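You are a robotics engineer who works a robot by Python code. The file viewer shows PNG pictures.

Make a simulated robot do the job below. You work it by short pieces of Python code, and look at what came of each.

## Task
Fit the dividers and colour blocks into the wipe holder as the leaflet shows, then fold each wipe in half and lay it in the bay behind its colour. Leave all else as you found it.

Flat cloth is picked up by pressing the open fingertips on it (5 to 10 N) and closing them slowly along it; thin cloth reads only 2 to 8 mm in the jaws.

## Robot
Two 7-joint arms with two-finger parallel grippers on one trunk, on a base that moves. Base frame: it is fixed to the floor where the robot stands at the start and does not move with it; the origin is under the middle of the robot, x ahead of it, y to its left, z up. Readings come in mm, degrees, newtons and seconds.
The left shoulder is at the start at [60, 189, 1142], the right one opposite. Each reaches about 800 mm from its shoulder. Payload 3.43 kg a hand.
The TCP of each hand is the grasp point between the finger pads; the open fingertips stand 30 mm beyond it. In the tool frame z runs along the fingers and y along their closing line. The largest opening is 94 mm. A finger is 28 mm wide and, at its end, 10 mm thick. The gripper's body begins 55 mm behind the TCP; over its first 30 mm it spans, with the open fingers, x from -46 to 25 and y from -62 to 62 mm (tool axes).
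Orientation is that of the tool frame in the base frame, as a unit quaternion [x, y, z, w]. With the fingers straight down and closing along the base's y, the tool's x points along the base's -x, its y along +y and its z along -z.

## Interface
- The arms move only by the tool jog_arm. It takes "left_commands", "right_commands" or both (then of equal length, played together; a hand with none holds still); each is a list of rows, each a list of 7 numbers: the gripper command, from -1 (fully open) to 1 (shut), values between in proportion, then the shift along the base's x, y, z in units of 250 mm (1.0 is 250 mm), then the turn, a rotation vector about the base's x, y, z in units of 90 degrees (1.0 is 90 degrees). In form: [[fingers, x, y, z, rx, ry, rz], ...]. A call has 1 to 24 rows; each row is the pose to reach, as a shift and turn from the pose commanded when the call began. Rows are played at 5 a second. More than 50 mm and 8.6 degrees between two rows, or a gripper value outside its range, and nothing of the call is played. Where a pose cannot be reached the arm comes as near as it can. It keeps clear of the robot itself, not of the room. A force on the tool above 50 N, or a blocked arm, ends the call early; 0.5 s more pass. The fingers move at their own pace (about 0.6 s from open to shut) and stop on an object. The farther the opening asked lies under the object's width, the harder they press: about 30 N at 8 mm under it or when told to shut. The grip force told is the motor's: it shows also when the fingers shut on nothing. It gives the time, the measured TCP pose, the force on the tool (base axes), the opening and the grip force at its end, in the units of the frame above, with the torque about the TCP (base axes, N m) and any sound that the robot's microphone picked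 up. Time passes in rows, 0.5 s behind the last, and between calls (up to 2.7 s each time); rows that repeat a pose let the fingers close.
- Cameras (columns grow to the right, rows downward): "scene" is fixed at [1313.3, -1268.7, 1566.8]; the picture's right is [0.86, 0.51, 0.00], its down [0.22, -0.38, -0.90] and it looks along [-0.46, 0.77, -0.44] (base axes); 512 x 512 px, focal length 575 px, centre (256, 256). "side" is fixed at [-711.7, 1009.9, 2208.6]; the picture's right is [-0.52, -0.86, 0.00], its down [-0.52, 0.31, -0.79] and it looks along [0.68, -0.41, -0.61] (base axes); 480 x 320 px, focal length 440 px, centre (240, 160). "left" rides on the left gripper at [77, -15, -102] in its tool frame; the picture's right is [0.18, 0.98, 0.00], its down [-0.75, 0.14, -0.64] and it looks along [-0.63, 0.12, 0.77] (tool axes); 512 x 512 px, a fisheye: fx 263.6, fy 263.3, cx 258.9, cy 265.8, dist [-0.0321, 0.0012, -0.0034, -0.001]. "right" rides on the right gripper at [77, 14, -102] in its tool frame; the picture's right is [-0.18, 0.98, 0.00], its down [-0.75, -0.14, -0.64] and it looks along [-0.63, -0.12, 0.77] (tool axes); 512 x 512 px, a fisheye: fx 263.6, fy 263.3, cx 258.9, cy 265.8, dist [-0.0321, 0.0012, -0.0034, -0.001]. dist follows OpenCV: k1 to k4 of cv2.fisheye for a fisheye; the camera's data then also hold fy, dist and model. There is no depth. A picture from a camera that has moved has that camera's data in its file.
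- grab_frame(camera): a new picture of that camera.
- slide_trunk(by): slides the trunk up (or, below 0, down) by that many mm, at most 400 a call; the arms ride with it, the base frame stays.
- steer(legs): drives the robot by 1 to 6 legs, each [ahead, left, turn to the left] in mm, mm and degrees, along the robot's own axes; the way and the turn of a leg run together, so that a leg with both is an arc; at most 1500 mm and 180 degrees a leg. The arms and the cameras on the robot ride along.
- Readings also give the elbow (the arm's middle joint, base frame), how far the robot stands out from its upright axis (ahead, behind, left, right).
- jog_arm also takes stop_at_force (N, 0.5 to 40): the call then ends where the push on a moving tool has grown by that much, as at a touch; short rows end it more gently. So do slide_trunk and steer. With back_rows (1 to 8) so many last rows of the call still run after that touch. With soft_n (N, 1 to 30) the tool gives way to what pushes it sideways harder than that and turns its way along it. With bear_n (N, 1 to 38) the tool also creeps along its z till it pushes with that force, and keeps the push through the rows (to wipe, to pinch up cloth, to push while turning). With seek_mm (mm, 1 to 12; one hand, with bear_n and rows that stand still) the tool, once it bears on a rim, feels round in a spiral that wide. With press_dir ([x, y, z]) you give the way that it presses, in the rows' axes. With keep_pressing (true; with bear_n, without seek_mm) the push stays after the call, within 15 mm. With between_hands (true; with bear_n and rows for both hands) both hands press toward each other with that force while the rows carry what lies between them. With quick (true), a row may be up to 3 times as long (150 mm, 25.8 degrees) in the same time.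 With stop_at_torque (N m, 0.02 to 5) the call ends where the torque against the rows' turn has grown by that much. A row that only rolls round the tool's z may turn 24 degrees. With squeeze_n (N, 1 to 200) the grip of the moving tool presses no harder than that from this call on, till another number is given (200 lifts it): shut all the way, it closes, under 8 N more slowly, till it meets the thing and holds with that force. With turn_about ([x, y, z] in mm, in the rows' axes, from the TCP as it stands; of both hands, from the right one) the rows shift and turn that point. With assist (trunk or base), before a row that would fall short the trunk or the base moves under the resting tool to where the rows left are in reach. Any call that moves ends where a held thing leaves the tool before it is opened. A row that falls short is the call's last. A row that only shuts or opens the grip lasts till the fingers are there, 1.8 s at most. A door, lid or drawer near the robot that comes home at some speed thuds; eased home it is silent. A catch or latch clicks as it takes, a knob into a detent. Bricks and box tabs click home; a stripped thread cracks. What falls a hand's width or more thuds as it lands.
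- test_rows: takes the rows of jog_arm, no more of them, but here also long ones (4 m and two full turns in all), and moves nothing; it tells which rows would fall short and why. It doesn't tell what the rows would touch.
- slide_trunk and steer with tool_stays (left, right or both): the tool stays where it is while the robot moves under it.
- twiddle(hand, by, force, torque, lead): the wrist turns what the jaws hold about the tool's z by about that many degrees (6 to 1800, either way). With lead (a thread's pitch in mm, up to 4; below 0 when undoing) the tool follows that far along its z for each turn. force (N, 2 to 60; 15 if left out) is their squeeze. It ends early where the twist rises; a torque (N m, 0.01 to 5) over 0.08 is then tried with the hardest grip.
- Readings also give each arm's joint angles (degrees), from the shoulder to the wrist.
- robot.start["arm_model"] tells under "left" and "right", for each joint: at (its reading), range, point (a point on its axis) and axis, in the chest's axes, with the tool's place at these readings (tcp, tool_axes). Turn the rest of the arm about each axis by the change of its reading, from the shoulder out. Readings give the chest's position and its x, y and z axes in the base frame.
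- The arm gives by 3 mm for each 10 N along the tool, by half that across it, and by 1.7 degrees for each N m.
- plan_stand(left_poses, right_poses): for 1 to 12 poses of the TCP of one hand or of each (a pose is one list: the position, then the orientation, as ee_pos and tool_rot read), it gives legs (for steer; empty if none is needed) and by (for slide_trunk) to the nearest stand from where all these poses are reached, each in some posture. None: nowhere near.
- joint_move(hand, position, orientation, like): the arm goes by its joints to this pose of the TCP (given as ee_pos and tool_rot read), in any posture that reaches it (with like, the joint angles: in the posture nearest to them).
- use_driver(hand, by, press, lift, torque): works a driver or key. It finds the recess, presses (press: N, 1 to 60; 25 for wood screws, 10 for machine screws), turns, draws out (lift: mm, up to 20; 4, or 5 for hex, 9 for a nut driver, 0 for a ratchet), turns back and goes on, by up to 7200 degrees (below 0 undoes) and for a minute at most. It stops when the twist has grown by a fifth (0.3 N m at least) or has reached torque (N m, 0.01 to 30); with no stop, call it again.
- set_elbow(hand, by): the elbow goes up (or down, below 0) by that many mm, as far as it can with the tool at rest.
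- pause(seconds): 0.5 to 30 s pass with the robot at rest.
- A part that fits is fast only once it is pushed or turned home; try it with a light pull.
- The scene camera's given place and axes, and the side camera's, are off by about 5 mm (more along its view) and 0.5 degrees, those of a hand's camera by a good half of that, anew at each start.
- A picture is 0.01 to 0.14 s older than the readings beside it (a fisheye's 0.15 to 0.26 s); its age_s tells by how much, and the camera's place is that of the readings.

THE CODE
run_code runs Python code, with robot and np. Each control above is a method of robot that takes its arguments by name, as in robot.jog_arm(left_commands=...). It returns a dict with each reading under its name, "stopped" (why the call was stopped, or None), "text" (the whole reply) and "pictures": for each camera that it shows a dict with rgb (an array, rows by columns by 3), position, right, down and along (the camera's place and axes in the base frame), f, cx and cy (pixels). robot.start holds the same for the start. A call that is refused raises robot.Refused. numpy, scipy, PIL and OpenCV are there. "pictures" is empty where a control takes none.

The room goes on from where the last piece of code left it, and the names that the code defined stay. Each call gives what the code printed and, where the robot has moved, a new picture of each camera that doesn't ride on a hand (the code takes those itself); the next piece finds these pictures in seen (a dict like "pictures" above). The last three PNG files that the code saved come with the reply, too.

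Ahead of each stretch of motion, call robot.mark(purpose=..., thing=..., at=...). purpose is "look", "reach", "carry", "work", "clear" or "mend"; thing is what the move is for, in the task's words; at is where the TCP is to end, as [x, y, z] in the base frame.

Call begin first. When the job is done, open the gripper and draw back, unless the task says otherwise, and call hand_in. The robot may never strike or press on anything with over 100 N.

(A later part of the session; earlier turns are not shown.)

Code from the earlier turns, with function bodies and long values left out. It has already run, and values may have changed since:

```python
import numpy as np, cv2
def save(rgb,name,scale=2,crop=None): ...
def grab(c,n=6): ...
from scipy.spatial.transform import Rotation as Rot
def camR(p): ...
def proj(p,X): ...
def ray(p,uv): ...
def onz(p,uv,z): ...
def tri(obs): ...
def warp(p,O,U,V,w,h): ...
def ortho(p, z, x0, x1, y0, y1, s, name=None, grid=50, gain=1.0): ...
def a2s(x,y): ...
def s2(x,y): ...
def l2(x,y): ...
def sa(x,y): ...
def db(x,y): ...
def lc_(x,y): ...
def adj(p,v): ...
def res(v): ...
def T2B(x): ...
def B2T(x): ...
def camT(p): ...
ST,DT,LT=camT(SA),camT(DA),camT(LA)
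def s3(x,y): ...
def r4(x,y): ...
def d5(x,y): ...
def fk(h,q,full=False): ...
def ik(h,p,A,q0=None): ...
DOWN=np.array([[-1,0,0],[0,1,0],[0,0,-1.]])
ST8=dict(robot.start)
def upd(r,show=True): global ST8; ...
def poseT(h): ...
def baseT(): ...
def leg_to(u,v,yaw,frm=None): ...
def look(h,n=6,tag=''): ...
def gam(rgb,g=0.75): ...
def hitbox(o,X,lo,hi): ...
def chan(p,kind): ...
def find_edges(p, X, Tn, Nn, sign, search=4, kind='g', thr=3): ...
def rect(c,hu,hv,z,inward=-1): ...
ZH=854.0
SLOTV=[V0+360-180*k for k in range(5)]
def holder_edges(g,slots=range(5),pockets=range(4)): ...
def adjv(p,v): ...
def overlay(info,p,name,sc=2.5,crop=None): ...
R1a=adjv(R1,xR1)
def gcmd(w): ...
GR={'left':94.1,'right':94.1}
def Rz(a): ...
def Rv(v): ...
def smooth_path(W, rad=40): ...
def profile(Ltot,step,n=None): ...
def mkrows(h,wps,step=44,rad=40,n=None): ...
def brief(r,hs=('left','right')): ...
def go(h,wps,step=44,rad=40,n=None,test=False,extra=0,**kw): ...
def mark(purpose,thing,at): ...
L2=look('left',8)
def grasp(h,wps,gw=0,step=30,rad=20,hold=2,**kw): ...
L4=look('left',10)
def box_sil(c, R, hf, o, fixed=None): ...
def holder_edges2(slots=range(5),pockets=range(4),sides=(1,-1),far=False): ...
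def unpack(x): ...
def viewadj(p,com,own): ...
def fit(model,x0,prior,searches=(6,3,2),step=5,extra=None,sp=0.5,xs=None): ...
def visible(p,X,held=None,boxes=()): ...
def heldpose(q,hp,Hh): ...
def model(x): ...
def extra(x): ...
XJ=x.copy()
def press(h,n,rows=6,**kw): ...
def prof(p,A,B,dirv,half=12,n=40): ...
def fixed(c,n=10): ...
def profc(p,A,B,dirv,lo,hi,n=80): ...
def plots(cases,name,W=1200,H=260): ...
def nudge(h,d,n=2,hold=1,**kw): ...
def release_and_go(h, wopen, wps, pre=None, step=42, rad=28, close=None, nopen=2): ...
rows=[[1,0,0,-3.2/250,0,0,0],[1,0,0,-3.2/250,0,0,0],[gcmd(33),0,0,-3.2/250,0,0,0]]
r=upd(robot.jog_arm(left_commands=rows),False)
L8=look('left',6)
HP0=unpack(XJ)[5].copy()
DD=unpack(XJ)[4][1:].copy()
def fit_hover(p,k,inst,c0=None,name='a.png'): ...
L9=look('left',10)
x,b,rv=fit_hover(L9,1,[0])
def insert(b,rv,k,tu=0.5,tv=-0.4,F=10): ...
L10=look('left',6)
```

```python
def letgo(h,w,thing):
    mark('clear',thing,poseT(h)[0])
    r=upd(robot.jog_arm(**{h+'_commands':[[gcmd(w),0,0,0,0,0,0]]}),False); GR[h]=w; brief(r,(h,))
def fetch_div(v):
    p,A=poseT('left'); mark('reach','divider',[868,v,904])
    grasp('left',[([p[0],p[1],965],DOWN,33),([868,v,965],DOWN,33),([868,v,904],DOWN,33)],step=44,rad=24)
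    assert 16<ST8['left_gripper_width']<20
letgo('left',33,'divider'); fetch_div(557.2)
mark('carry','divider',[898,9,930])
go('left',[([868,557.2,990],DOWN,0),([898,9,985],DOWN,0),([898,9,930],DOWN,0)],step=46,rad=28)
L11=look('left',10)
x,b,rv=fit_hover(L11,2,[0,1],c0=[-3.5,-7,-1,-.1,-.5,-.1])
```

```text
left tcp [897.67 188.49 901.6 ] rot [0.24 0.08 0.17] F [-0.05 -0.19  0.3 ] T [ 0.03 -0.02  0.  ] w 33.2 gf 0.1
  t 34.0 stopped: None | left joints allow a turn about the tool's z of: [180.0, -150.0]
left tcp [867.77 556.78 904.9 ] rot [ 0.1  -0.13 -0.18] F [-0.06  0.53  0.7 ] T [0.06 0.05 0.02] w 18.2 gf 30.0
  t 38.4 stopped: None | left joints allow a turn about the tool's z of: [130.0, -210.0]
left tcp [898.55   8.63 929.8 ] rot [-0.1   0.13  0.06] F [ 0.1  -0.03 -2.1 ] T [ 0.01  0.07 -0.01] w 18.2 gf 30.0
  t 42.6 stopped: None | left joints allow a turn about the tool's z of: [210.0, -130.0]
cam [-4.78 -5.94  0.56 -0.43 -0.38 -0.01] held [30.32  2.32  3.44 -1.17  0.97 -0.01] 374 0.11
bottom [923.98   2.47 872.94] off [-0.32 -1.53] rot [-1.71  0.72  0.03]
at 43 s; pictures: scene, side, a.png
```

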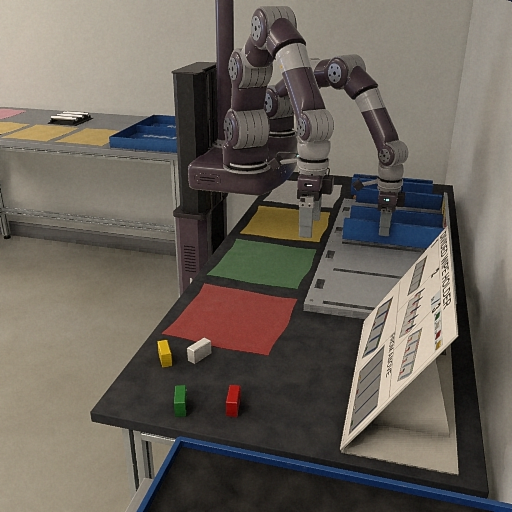

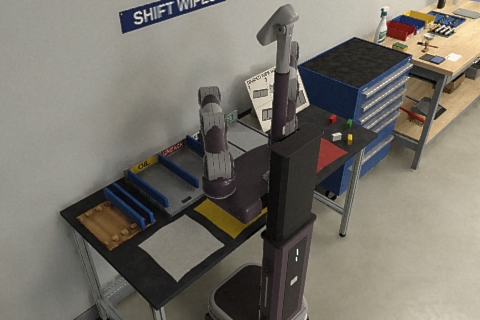

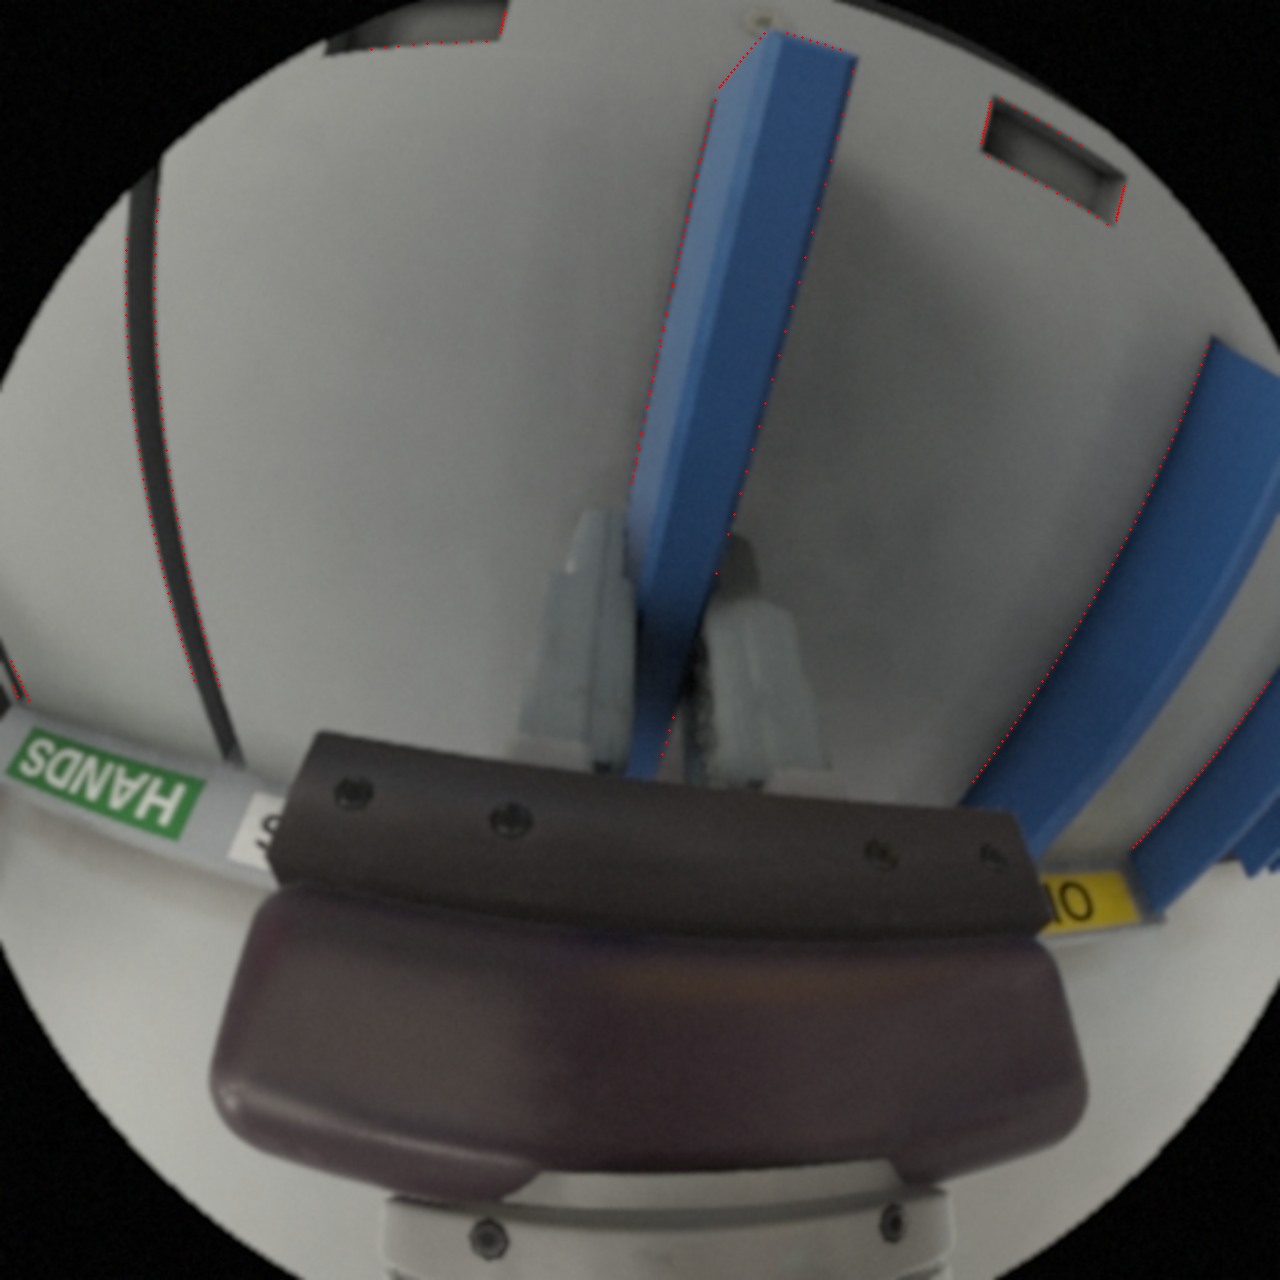

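```python
def insert(b,rv,k,tu=0.2,tv=-1.0,F=10):
    p,A=poseT('left'); dr=np.array([-(rv[0]+0.8)*0.7,-(rv[1]-0.3)*0.7,-(rv[2]-0.05)]); A2=Rv(dr)@A
    sh=Rv(dr)@[28,0,-58]-np.array([28,0,-58])
    t=p+[924.3+tu-b[0]-sh[0],SLOTV[k]+tv-b[1]-sh[1],0]; dz=b[2]-845
    print('target',t,'dr',dr,'expect z',p[2]-dz)
    mark('carry','divider',t-[0,0,dz])
    r=go('left',[(t+[0,0,-(dz-16)*0.6],A2,0),(t+[0,0,-dz-8],A2,0)],step=6,rad=3,stop_at_force=F)
    return poseT('left')[0][2]-(p[2]-dz)
print(insert(b,rv,2,tv=-1.2))
L12=look('left',6); save(gam(L12['rgb']),'a.png',2)
```

```text
target [898.78   8.32 929.8 ] dr [ 0.63 -0.29  0.02] expect z 901.8639524487709
left tcp [899.3    8.33 902.6 ] rot [ 0.25 -0.73  0.06] F [ 0.82 -0.01 -0.1 ] T [-0.   -0.13  0.  ] w 18.2 gf 29.9
  t 44.8 stopped: stopped in row 8 (left hand): the force on the tool changed by as much as was asked; the commanded pose now lies on the row's line, as far along as the tool got | left joints allow a turn about the tool's z of: [210.0, -130.0] | stopped in row 8 (left hand): the force on the tool changed by as much as was asked; the commanded pose now lies on the row's line, as far along as the tool got
0.7360475512291487
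at 45 s; pictures: scene, side, a.png
```

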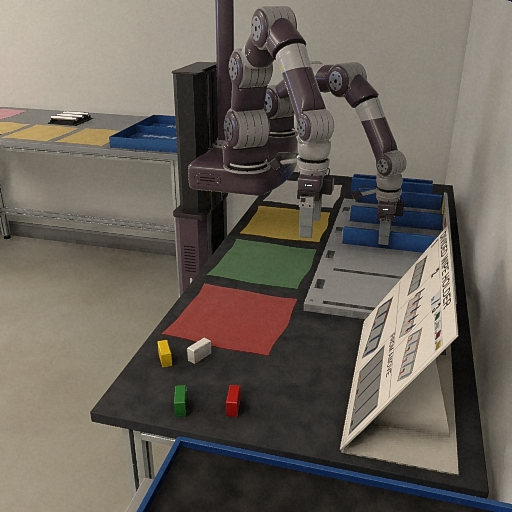

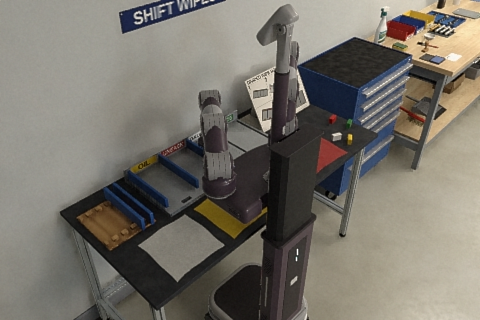

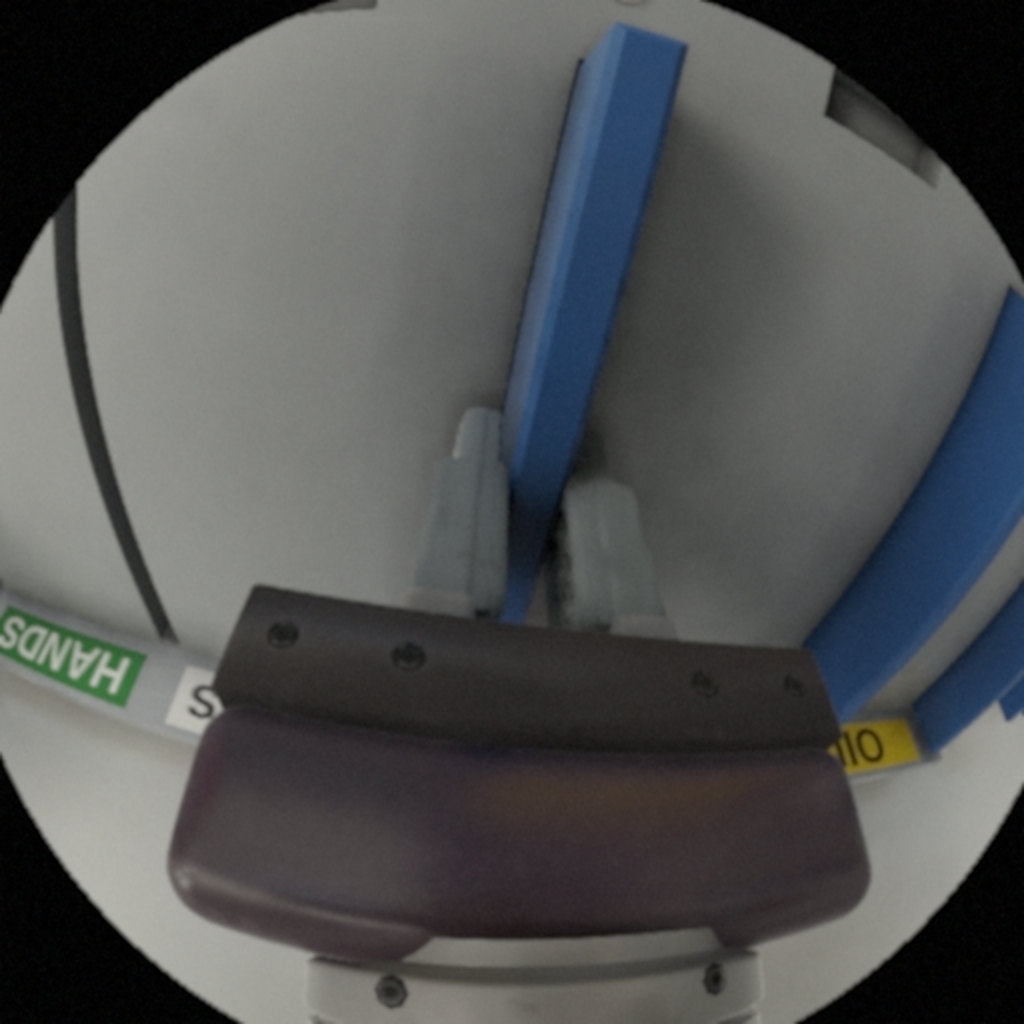

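```python
letgo('left',33,'divider'); fetch_div(511.3)
b0=baseT(); tgt=(470,-149,0); sh=np.array([tgt[0]-b0[0],tgt[1]-b0[1],0])
mark('carry','divider',[898,-171,930])
go('left',[([868,511.3,990],DOWN,0),(np.array([893,-171,985])-sh,DOWN,0)],step=46,rad=28)
r=upd(robot.steer(legs=[leg_to(*tgt)]),False); brief(r); print(baseT())
L13=look('left',8); R2=look('right',8)
save(gam(L13['rgb']),'a.png',2); save(gam(R2['rgb']),'b.png',2.5)
```

```text
left tcp [898.31   8.49 902.1 ] rot [ 0.38 -0.63 -0.05] F [ 0.17 -0.15  0.2 ] T [0.02 0.03 0.  ] w 33.2 gf 0.1
  t 45.4 stopped: None | left joints allow a turn about the tool's z of: [210.0, -130.0]
left tcp [868.31 512.01 904.2 ] rot [ 0.16  0.33 -0.07] F [-0.14  0.24  0.7 ] T [0.05 0.11 0.04] w 18.2 gf 30.6
  t 50.1 stopped: None | left joints allow a turn about the tool's z of: [140.0, -200.0]
left tcp [874.34  86.35 985.  ] rot [-0.21  0.14  0.06] F [ 0.03  0.1  -2.1 ] T [-0.01  0.07  0.  ] w 18.2 gf 30.0
  t 53.7 stopped: None | left joints allow a turn about the tool's z of: [200.0, -140.0]
left tcp [ 893.72 -174.77  984.7 ] rot [-0.1   0.13  0.29] F [-0.22 -0.04 -2.2 ] T [-0.    0.03  0.  ] w 18.2 gf 30.1
right tcp [ 765.14 -618.3  1079.4 ] rot [-0.13 -0.1   0.4 ] F [-0.12 -0.07  0.1 ] T [ 0.01 -0.    0.  ] w 94.1 gf 0.0
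  t 56.1 stopped: None | 
[ 472.12 -153.63    0.3 ]
at 56 s; pictures: scene, side, a.png, b.png
```

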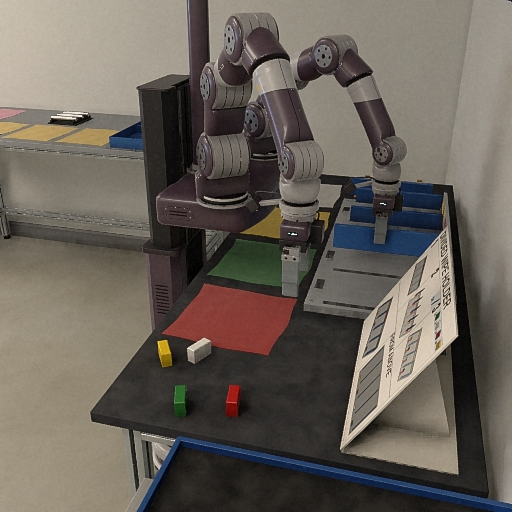

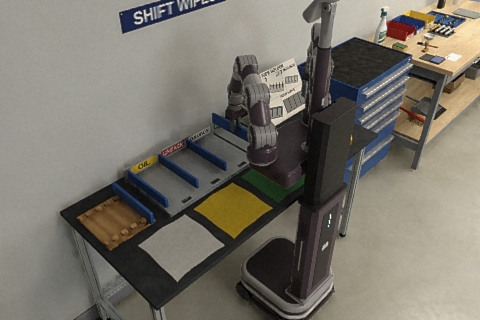

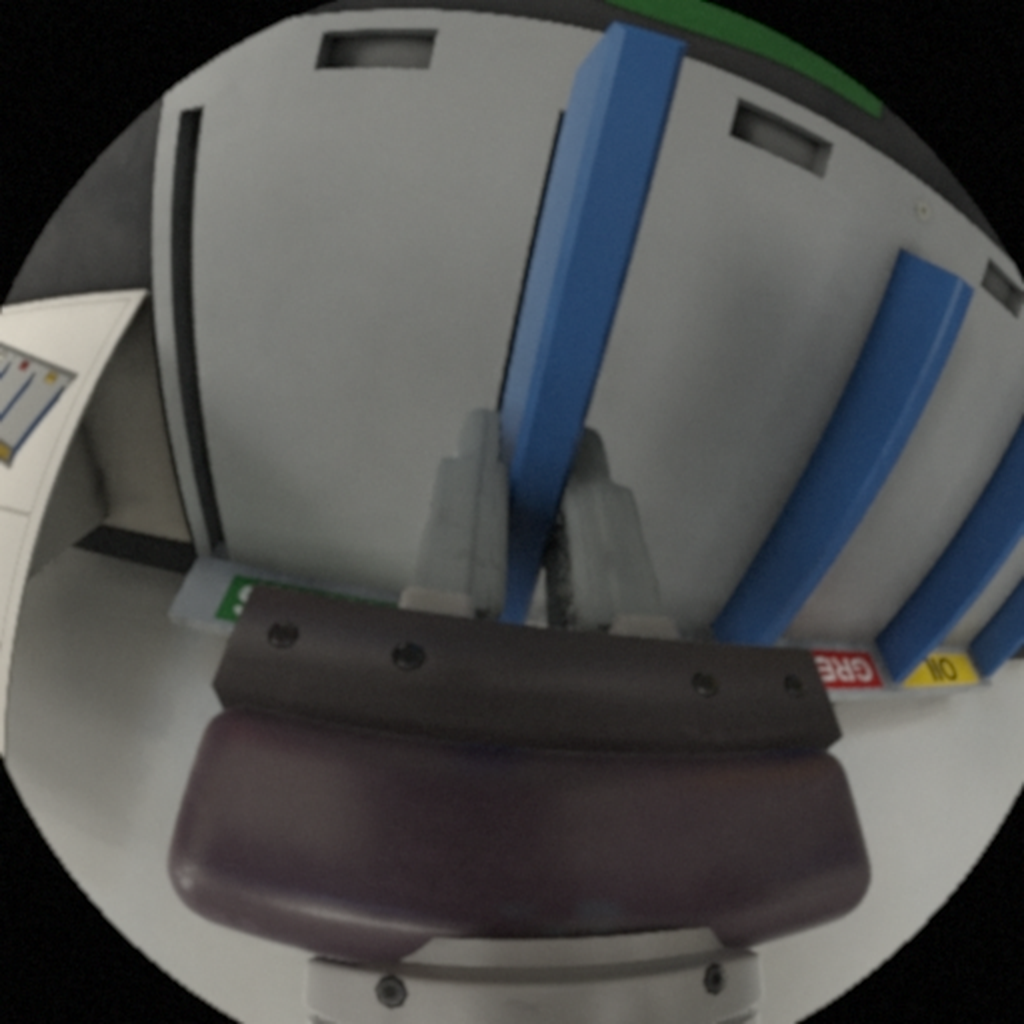

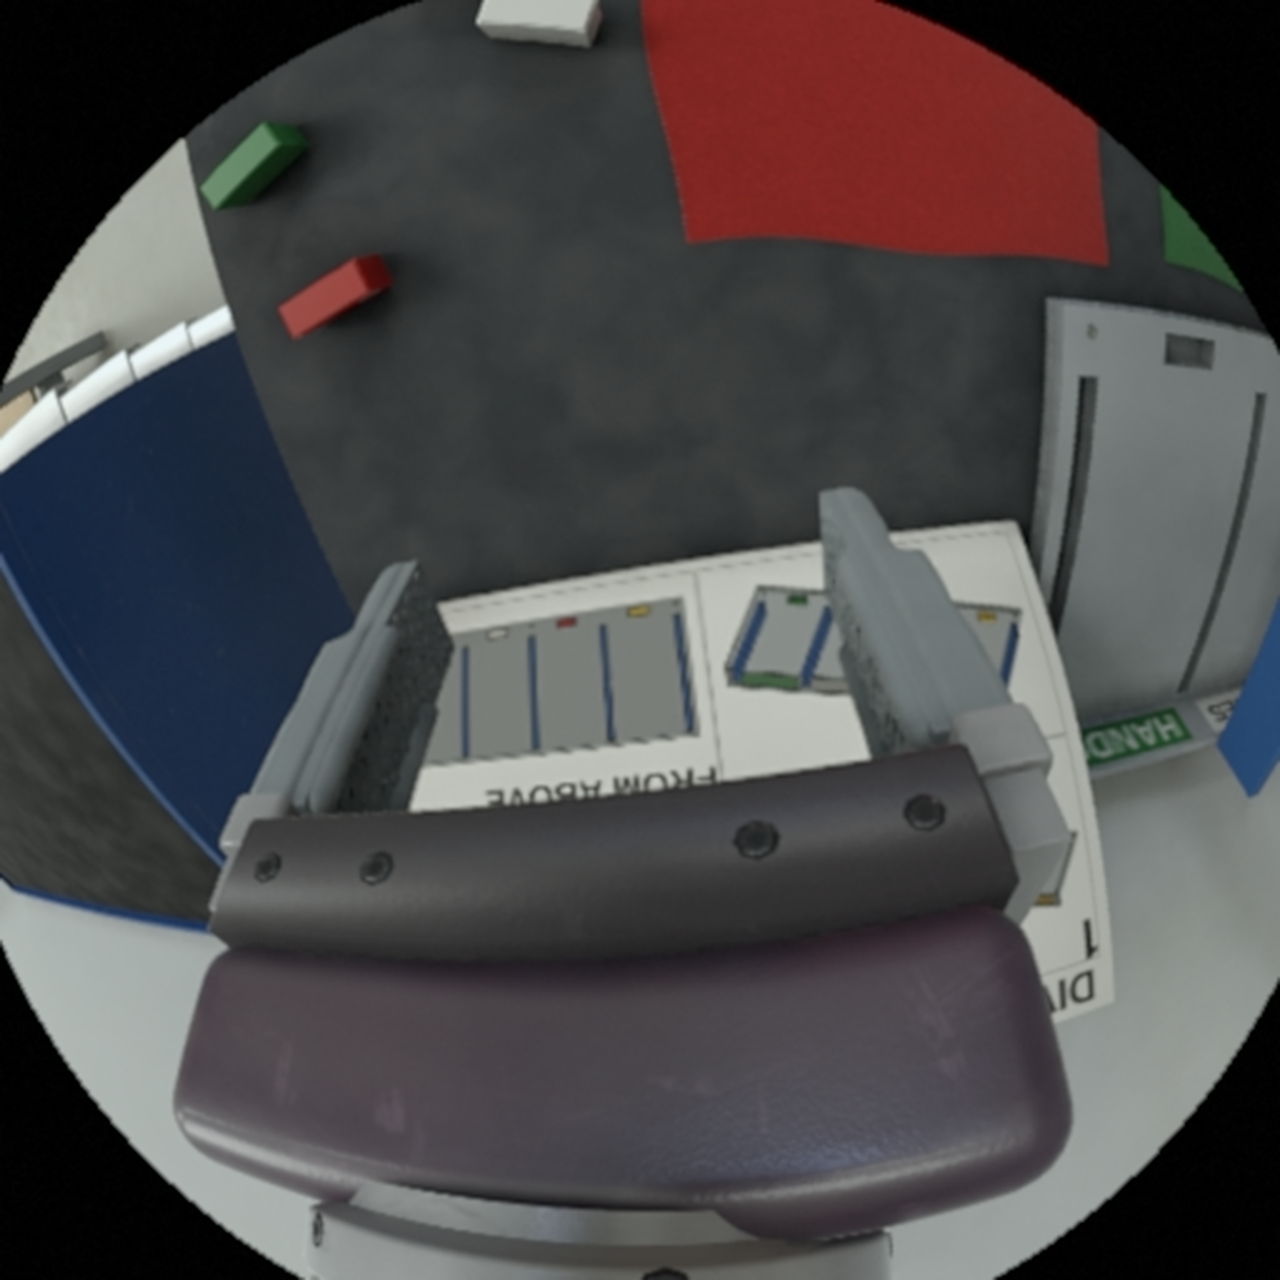

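```python
x13,b,rv=fit_hover(L13,3,[0,1,2],c0=[-4,-6,0,-.2,-.45,-.05],name=None)
p,A=poseT('left'); t=p+[924.5-b[0],SLOTV[3]-1.0-b[1],0]; t[2]=928
mark('carry','divider',t)
go('left',[(t,Rv([0,0,-(rv[2]-.05)])@A,0)],step=30)
L14=look('left',10)
x,b,rv=fit_hover(L14,3,[0,1,2],c0=x13[:6])
```

```text
cam [-4.47 -2.66  0.73 -0.48 -0.43 -0.05] held [29.39  2.19  3.08 -1.12  0.65 -0.04] 586 0.11
bottom [ 919.03 -177.83  927.72] off [-5.27 -1.83] rot [-1.7   0.34  0.2 ]
left tcp [ 899.02 -172.36  927.6 ] rot [-0.21  0.14  0.4 ] F [-0.03 -0.1  -2.  ] T [0.02 0.06 0.01] w 18.2 gf 30.0
  t 57.1 stopped: None | left joints allow a turn about the tool's z of: [200.0, -140.0]
cam [-4.03 -5.84  3.74 -0.33 -0.36 -0.04] held [29.93  2.41  2.73 -0.98  0.77  0.11] 382 0.11
bottom [ 924.96 -177.85  873.17] off [ 0.66 -1.85] rot [-1.52  0.55  0.47]
at 57 s; pictures: scene, side, a.png
```

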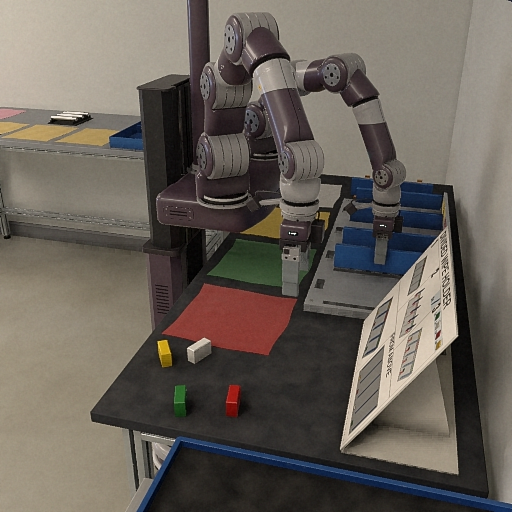

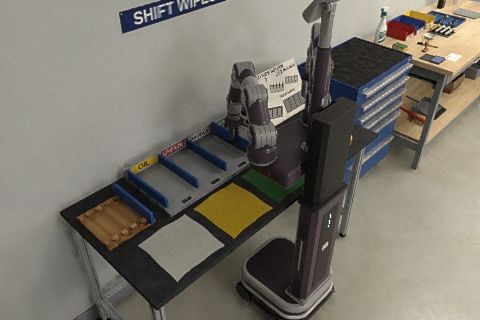

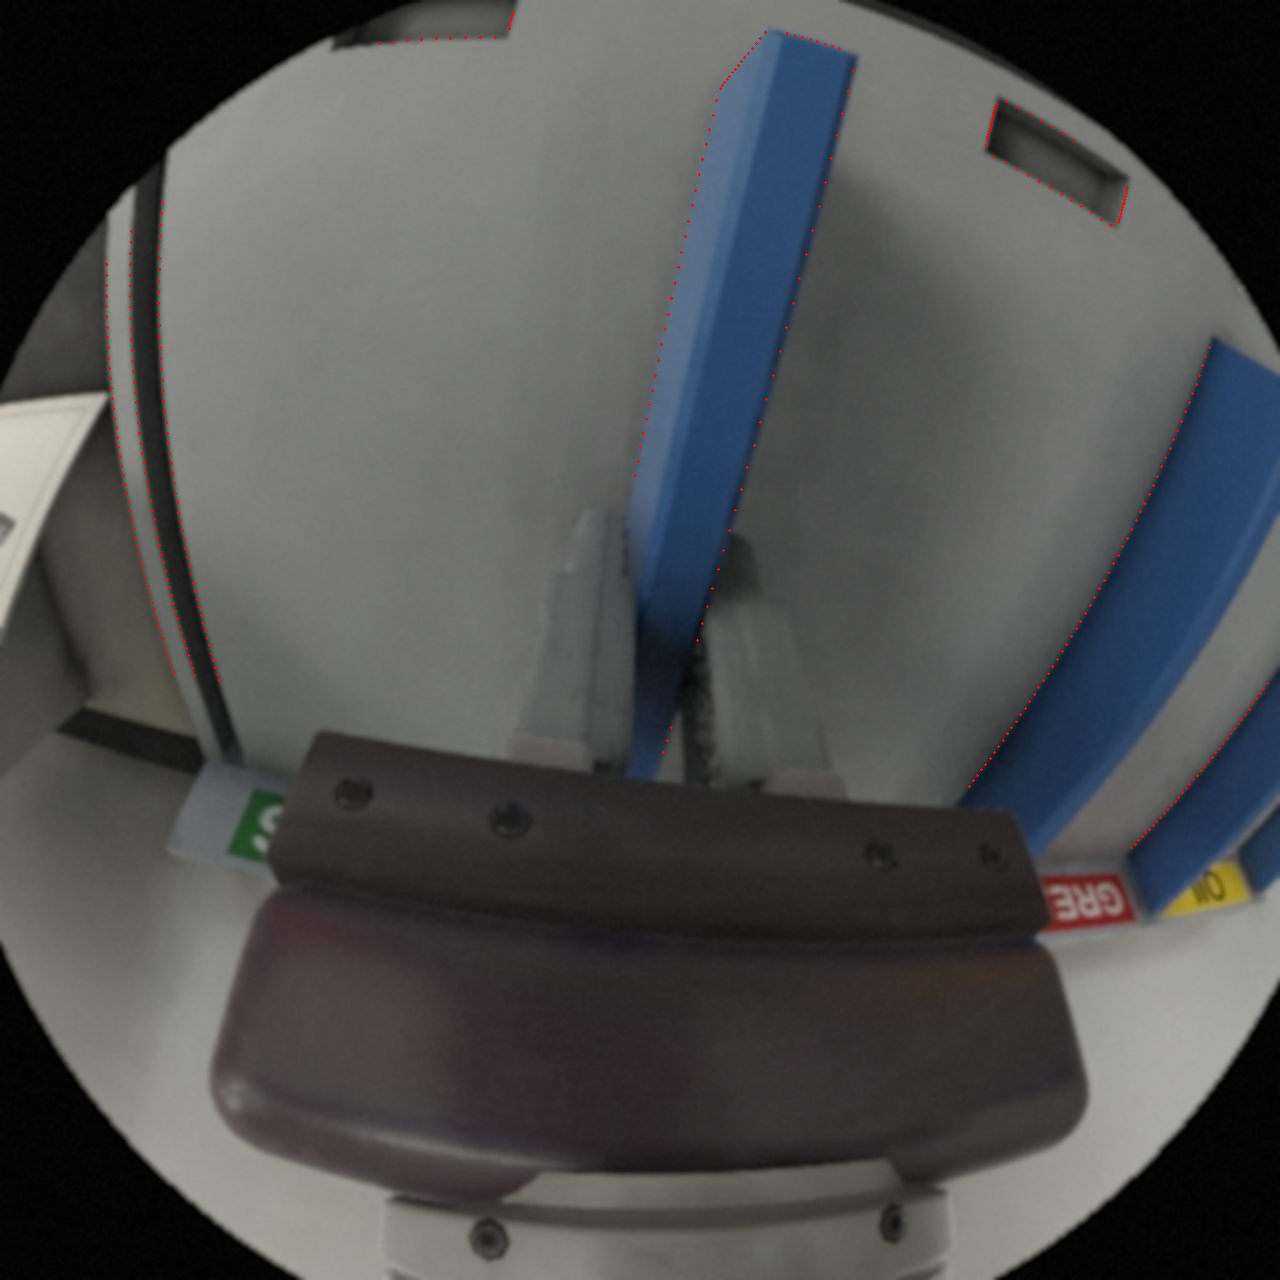

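```python
print(insert(b,rv,3,tv=-0.9))
L15=look('left',6); save(gam(L15['rgb']),'a.png',2)
```

```text
target [ 898.39 -171.72  927.6 ] dr [ 0.51 -0.18 -0.42] expect z 899.4281255899165
left tcp [ 898.52 -172.32  902.3 ] rot [-0.04 -0.34 -0.07] F [ 0.5  -0.45  0.1 ] T [0.03 0.2  0.01] w 18.2 gf 29.8
  t 59.3 stopped: stopped in row 8 (left hand): the force on the tool changed by as much as was asked; the commanded pose now lies on the row's line, as far along as the tool got | left joints allow a turn about the tool's z of: [200.0, -140.0] | stopped in row 8 (left hand): the force on the tool changed by as much as was asked; the commanded pose now lies on the row's line, as far along as the tool got
2.8718744100834783
at 59 s; pictures: scene, side, a.png
```

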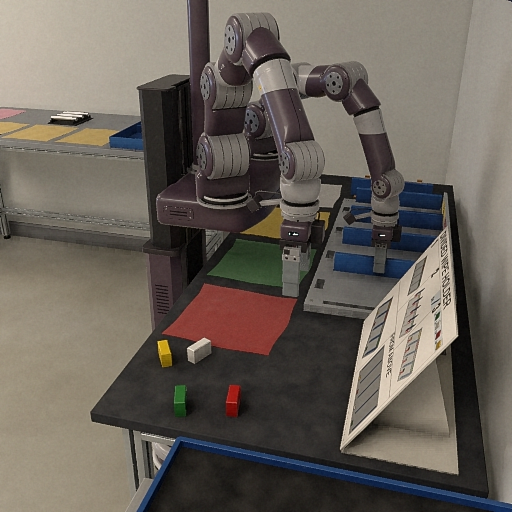

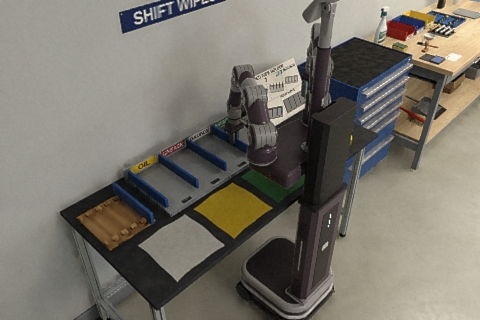

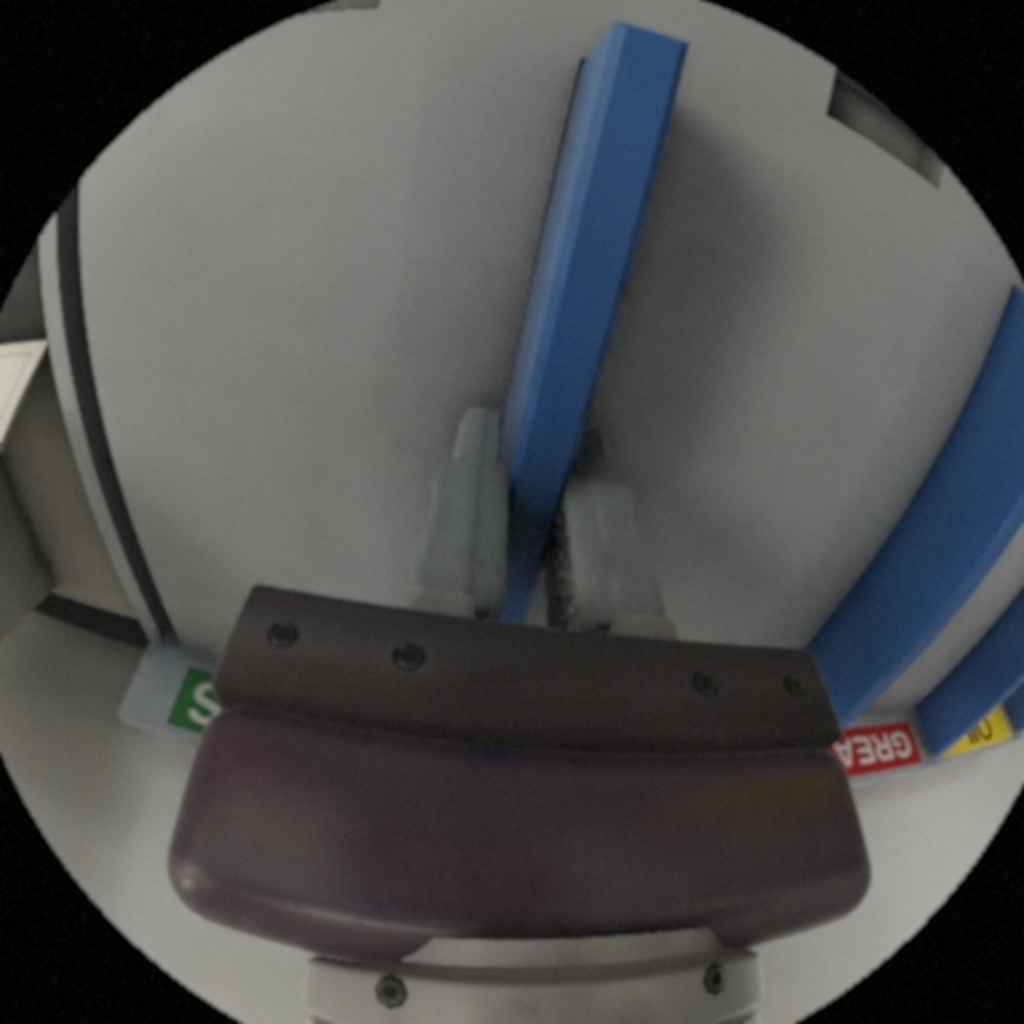

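```python
L13a=adjv(L13,x13[:6]); R2a=adjv(R2,[-6,4,-4,.4,0,-.3])
print('leaflet bottom left',tri([(L13a,l2(147,291)),(R1a,lc_(622,602)),(R2a,lc_(1016,520))]))
print('leaflet top left',tri([(R2a,lc_(1114,1001)),(ST,(330+586/5-.5,210+78/5-.5)),(DT,(235+112/12-.5,50+378/12-.5))]))
print(go('left',[([898,-172,965],DOWN,33),([880,100,965],DOWN,33),([868,465,965],DOWN,33),([868,465,904],DOWN,33)],step=46,rad=24,test=True))
def reach_test(h,poses):
    p,A=poseT(h); rows=[[gcmd(GR[h])]+list(map(float,T2B(np.array(q,float)-p)/250))+list(map(float,T2B(np.degrees(Rot.from_matrix(R@A.T).as_rotvec()))/90)) for q,R in poses]
    return robot.test_rows(**{h+'_commands':rows})['text']
print(reach_test('left',[([898,-172,965],DOWN),([864,465,965],DOWN),([864,465,906],DOWN),([864,465,985],DOWN),([890,-350,985],DOWN),([894,-352,928],DOWN),([894,-352,900],DOWN)]))
```

```text
leaflet bottom left (array([ 885.64, -394.35,  835.76]), [1.3, 1.2, 0.5])
leaflet top left (array([1039.68, -394.15, 1098.67]), [1.2, 0.6, 0.3])
every row is in reach
every row is in reach
at 59 s; pictures: scene, side
```

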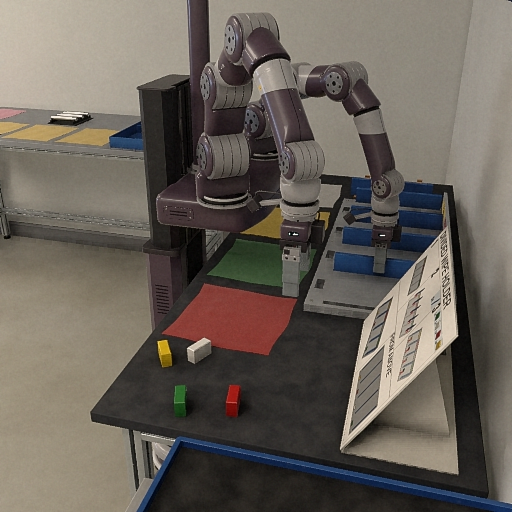

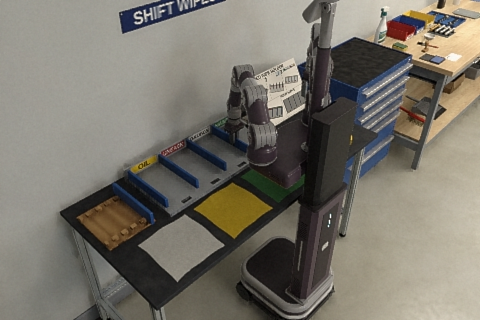

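```python
letgo('left',33,'divider')
p,A=poseT('left'); mark('reach','divider',[864,465.5,905])
go('left',[([p[0],p[1],965],DOWN,33),([864,465.5,965],DOWN,33),([864,465.5,945],DOWN,33)],step=46,rad=24)
L16=look('left',6)
ortho(L16,904,730,1070,400,540,3.5,'a.png',10,2.0)
s,v=profc(L16,[790,0,904],[840,0,904],[0,1,0],440,490); br=np.gradient(v[:,2]-v[:,0]); print(s[br.argmax()],s[br.argmin()])
s,v=profc(L2,[790,0,904],[840,0,904],[0,1,0],630,680); br=np.gradient(v[:,2]-v[:,0]); print(s[br.argmax()],s[br.argmin()],L2['tcp'])
```

```text
left tcp [ 898.19 -172.76  902.4 ] rot [ 0.57 -0.07 -0.05] F [-0.03 -0.1   0.1 ] T [ 0.02 -0.01  0.  ] w 33.2 gf 0.0
  t 59.8 stopped: None | left joints allow a turn about the tool's z of: [200.0, -140.0]
left tcp [864.33 466.28 944.9 ] rot [-0.26 -0.2  -0.18] F [ 0.1  -0.03  0.3 ] T [0.   0.01 0.  ] w 33.2 gf 0.1
  t 64.4 stopped: None | left joints allow a turn about the tool's z of: [120.0, -220.0]
460.40000000000464 474.50000000000784
644.9000000000034 659.1000000000066 [896.22 652.89 956.1 ]
at 64 s; pictures: scene, side, a.png
```

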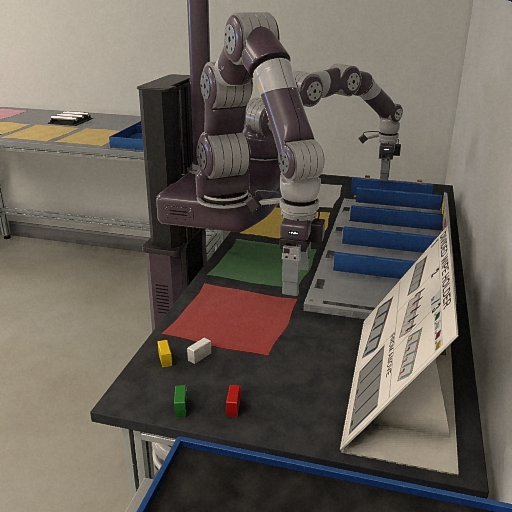

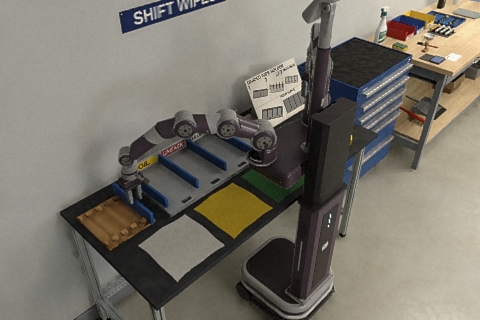

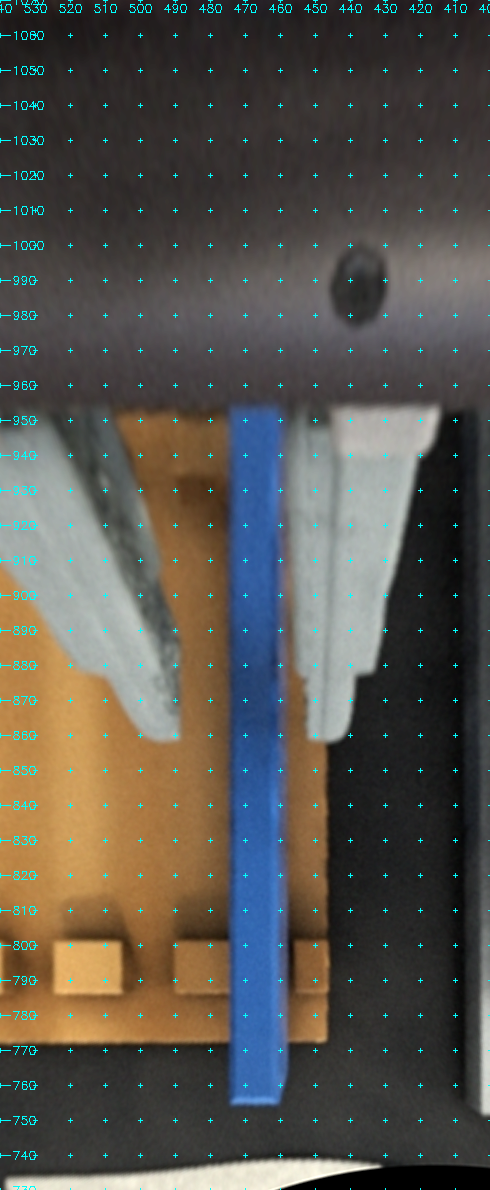

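```python
grasp('left',[([864.5,464.7,904.5],DOWN,33)],step=22)
assert 16<ST8['left_gripper_width']<20
mark('carry','divider',[891.5,-352,930])
go('left',[([864.5,464.7,988],DOWN,0),([890,-351.5,985],DOWN,0),([891.5,-351.5,930],DOWN,0)],step=48,rad=28)
L17=look('left',10)
HPs=HP0.copy(); HP0[0]+=6
x,b,rv=fit_hover(L17,4,[0,1,2,3],c0=[-4,-5,1,-.4,-.4,-.05])
```

```text
left tcp [864.47 464.07 903.7 ] rot [ 0.01  0.11 -0.07] F [ 0.02 -0.32  0.4 ] T [-0.03 -0.15 -0.02] w 18.2 gf 30.1
  t 66.2 stopped: None | left joints allow a turn about the tool's z of: [120.0, -220.0]
left tcp [ 892.08 -351.26  930.8 ] rot [0.01 0.11 0.06] F [ 0.19 -0.05 -2.1 ] T [-0.01  0.08  0.01] w 18.2 gf 29.8
  t 71.5 stopped: None | left joints allow a turn about the tool's z of: [220.0, -120.0]
cam [-5.63 -6.36  1.78 -0.56 -0.24  0.06] held [33.51  3.04  1.89 -0.65  0.35  0.03] 278 0.13
bottom [ 920.11 -356.68  873.29] off [-4.19 -0.68] rot [-1.19  0.23  0.15]
at 72 s; pictures: scene, side, a.png
```

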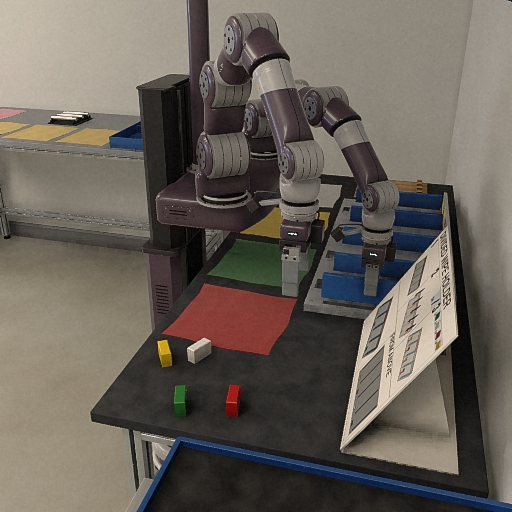

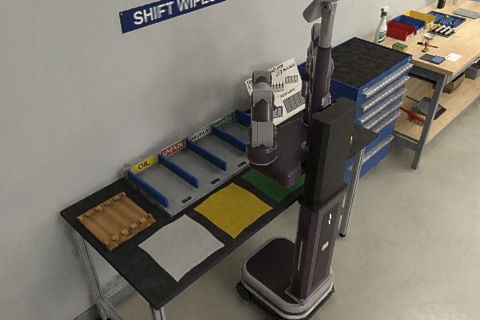

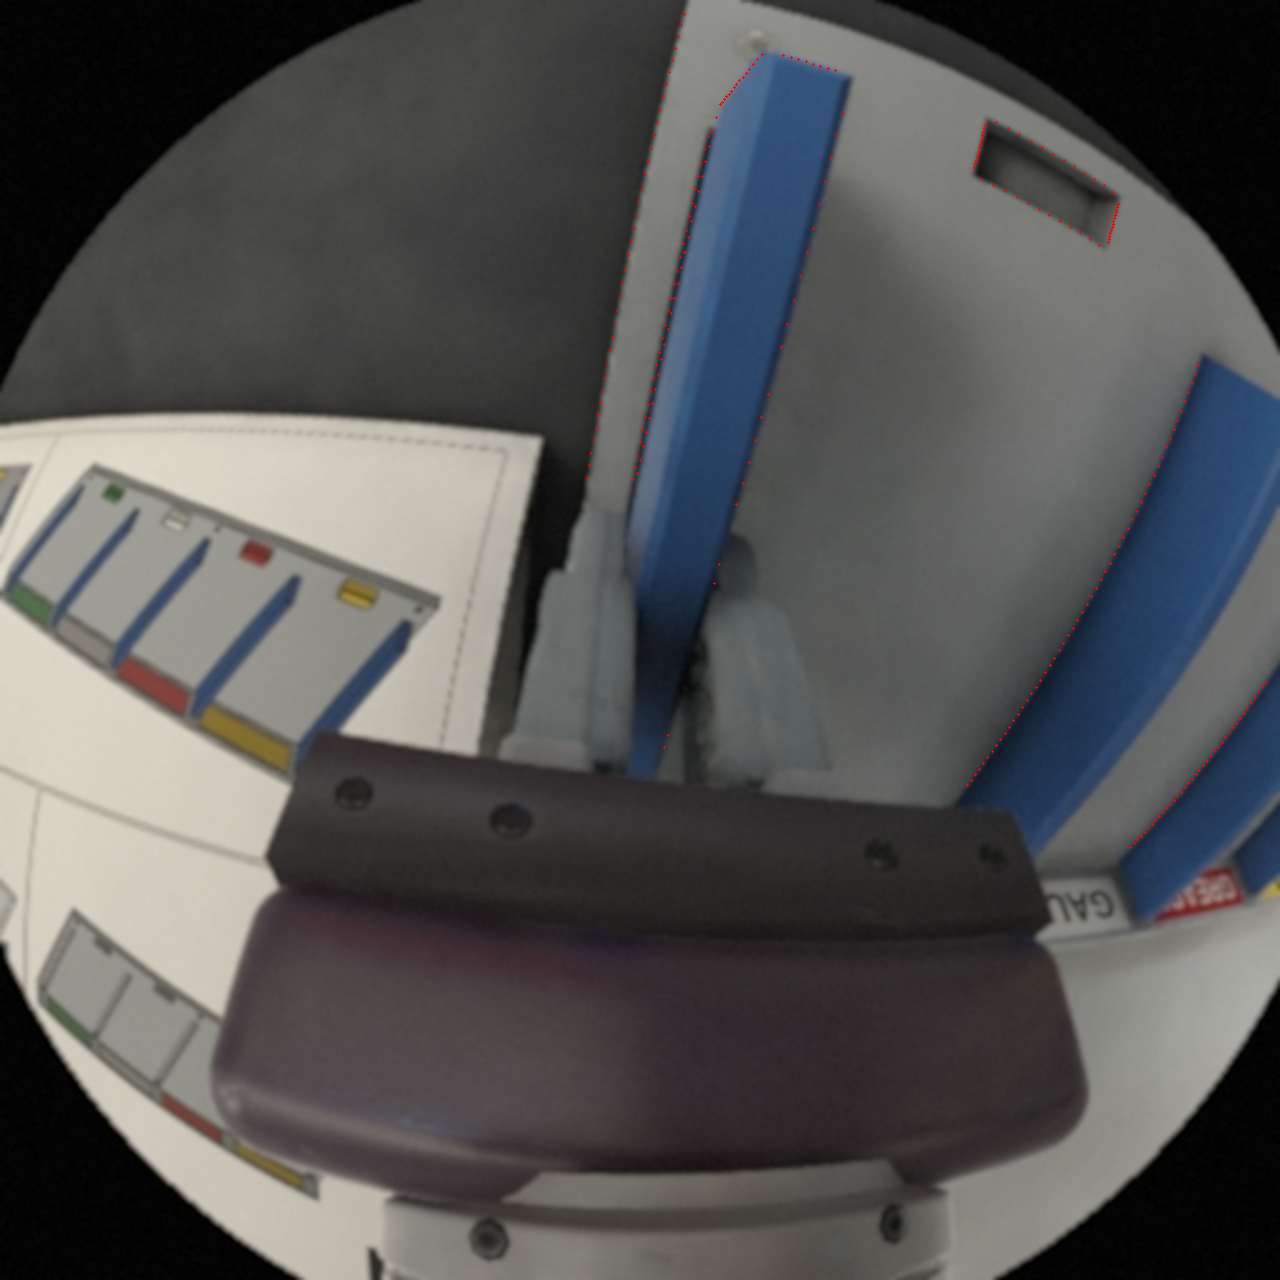

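```python
print(insert(b,rv,4,tv=-0.9))
L18=look('left',6); save(gam(L18['rgb']),'a.png',2)
```

```text
target [ 896.52 -351.7   930.8 ] dr [ 0.28  0.05 -0.1 ] expect z 902.512952003076
left tcp [ 896.71 -351.77  901.8 ] rot [0.   0.   0.06] F [ 0.  0. -2.] T [0.01 0.05 0.  ] w 18.2 gf 29.6
  t 73.8 stopped: stopped in row 8 (left hand): the force on the tool changed by as much as was asked; the commanded pose now lies on the row's line, as far along as the tool got | left joints allow a turn about the tool's z of: [220.0, -120.0] | stopped in row 8 (left hand): the force on the tool changed by as much as was asked; the commanded pose now lies on the row's line, as far along as the tool got
-0.7129520030759977
at 74 s; pictures: scene, side, a.png
```

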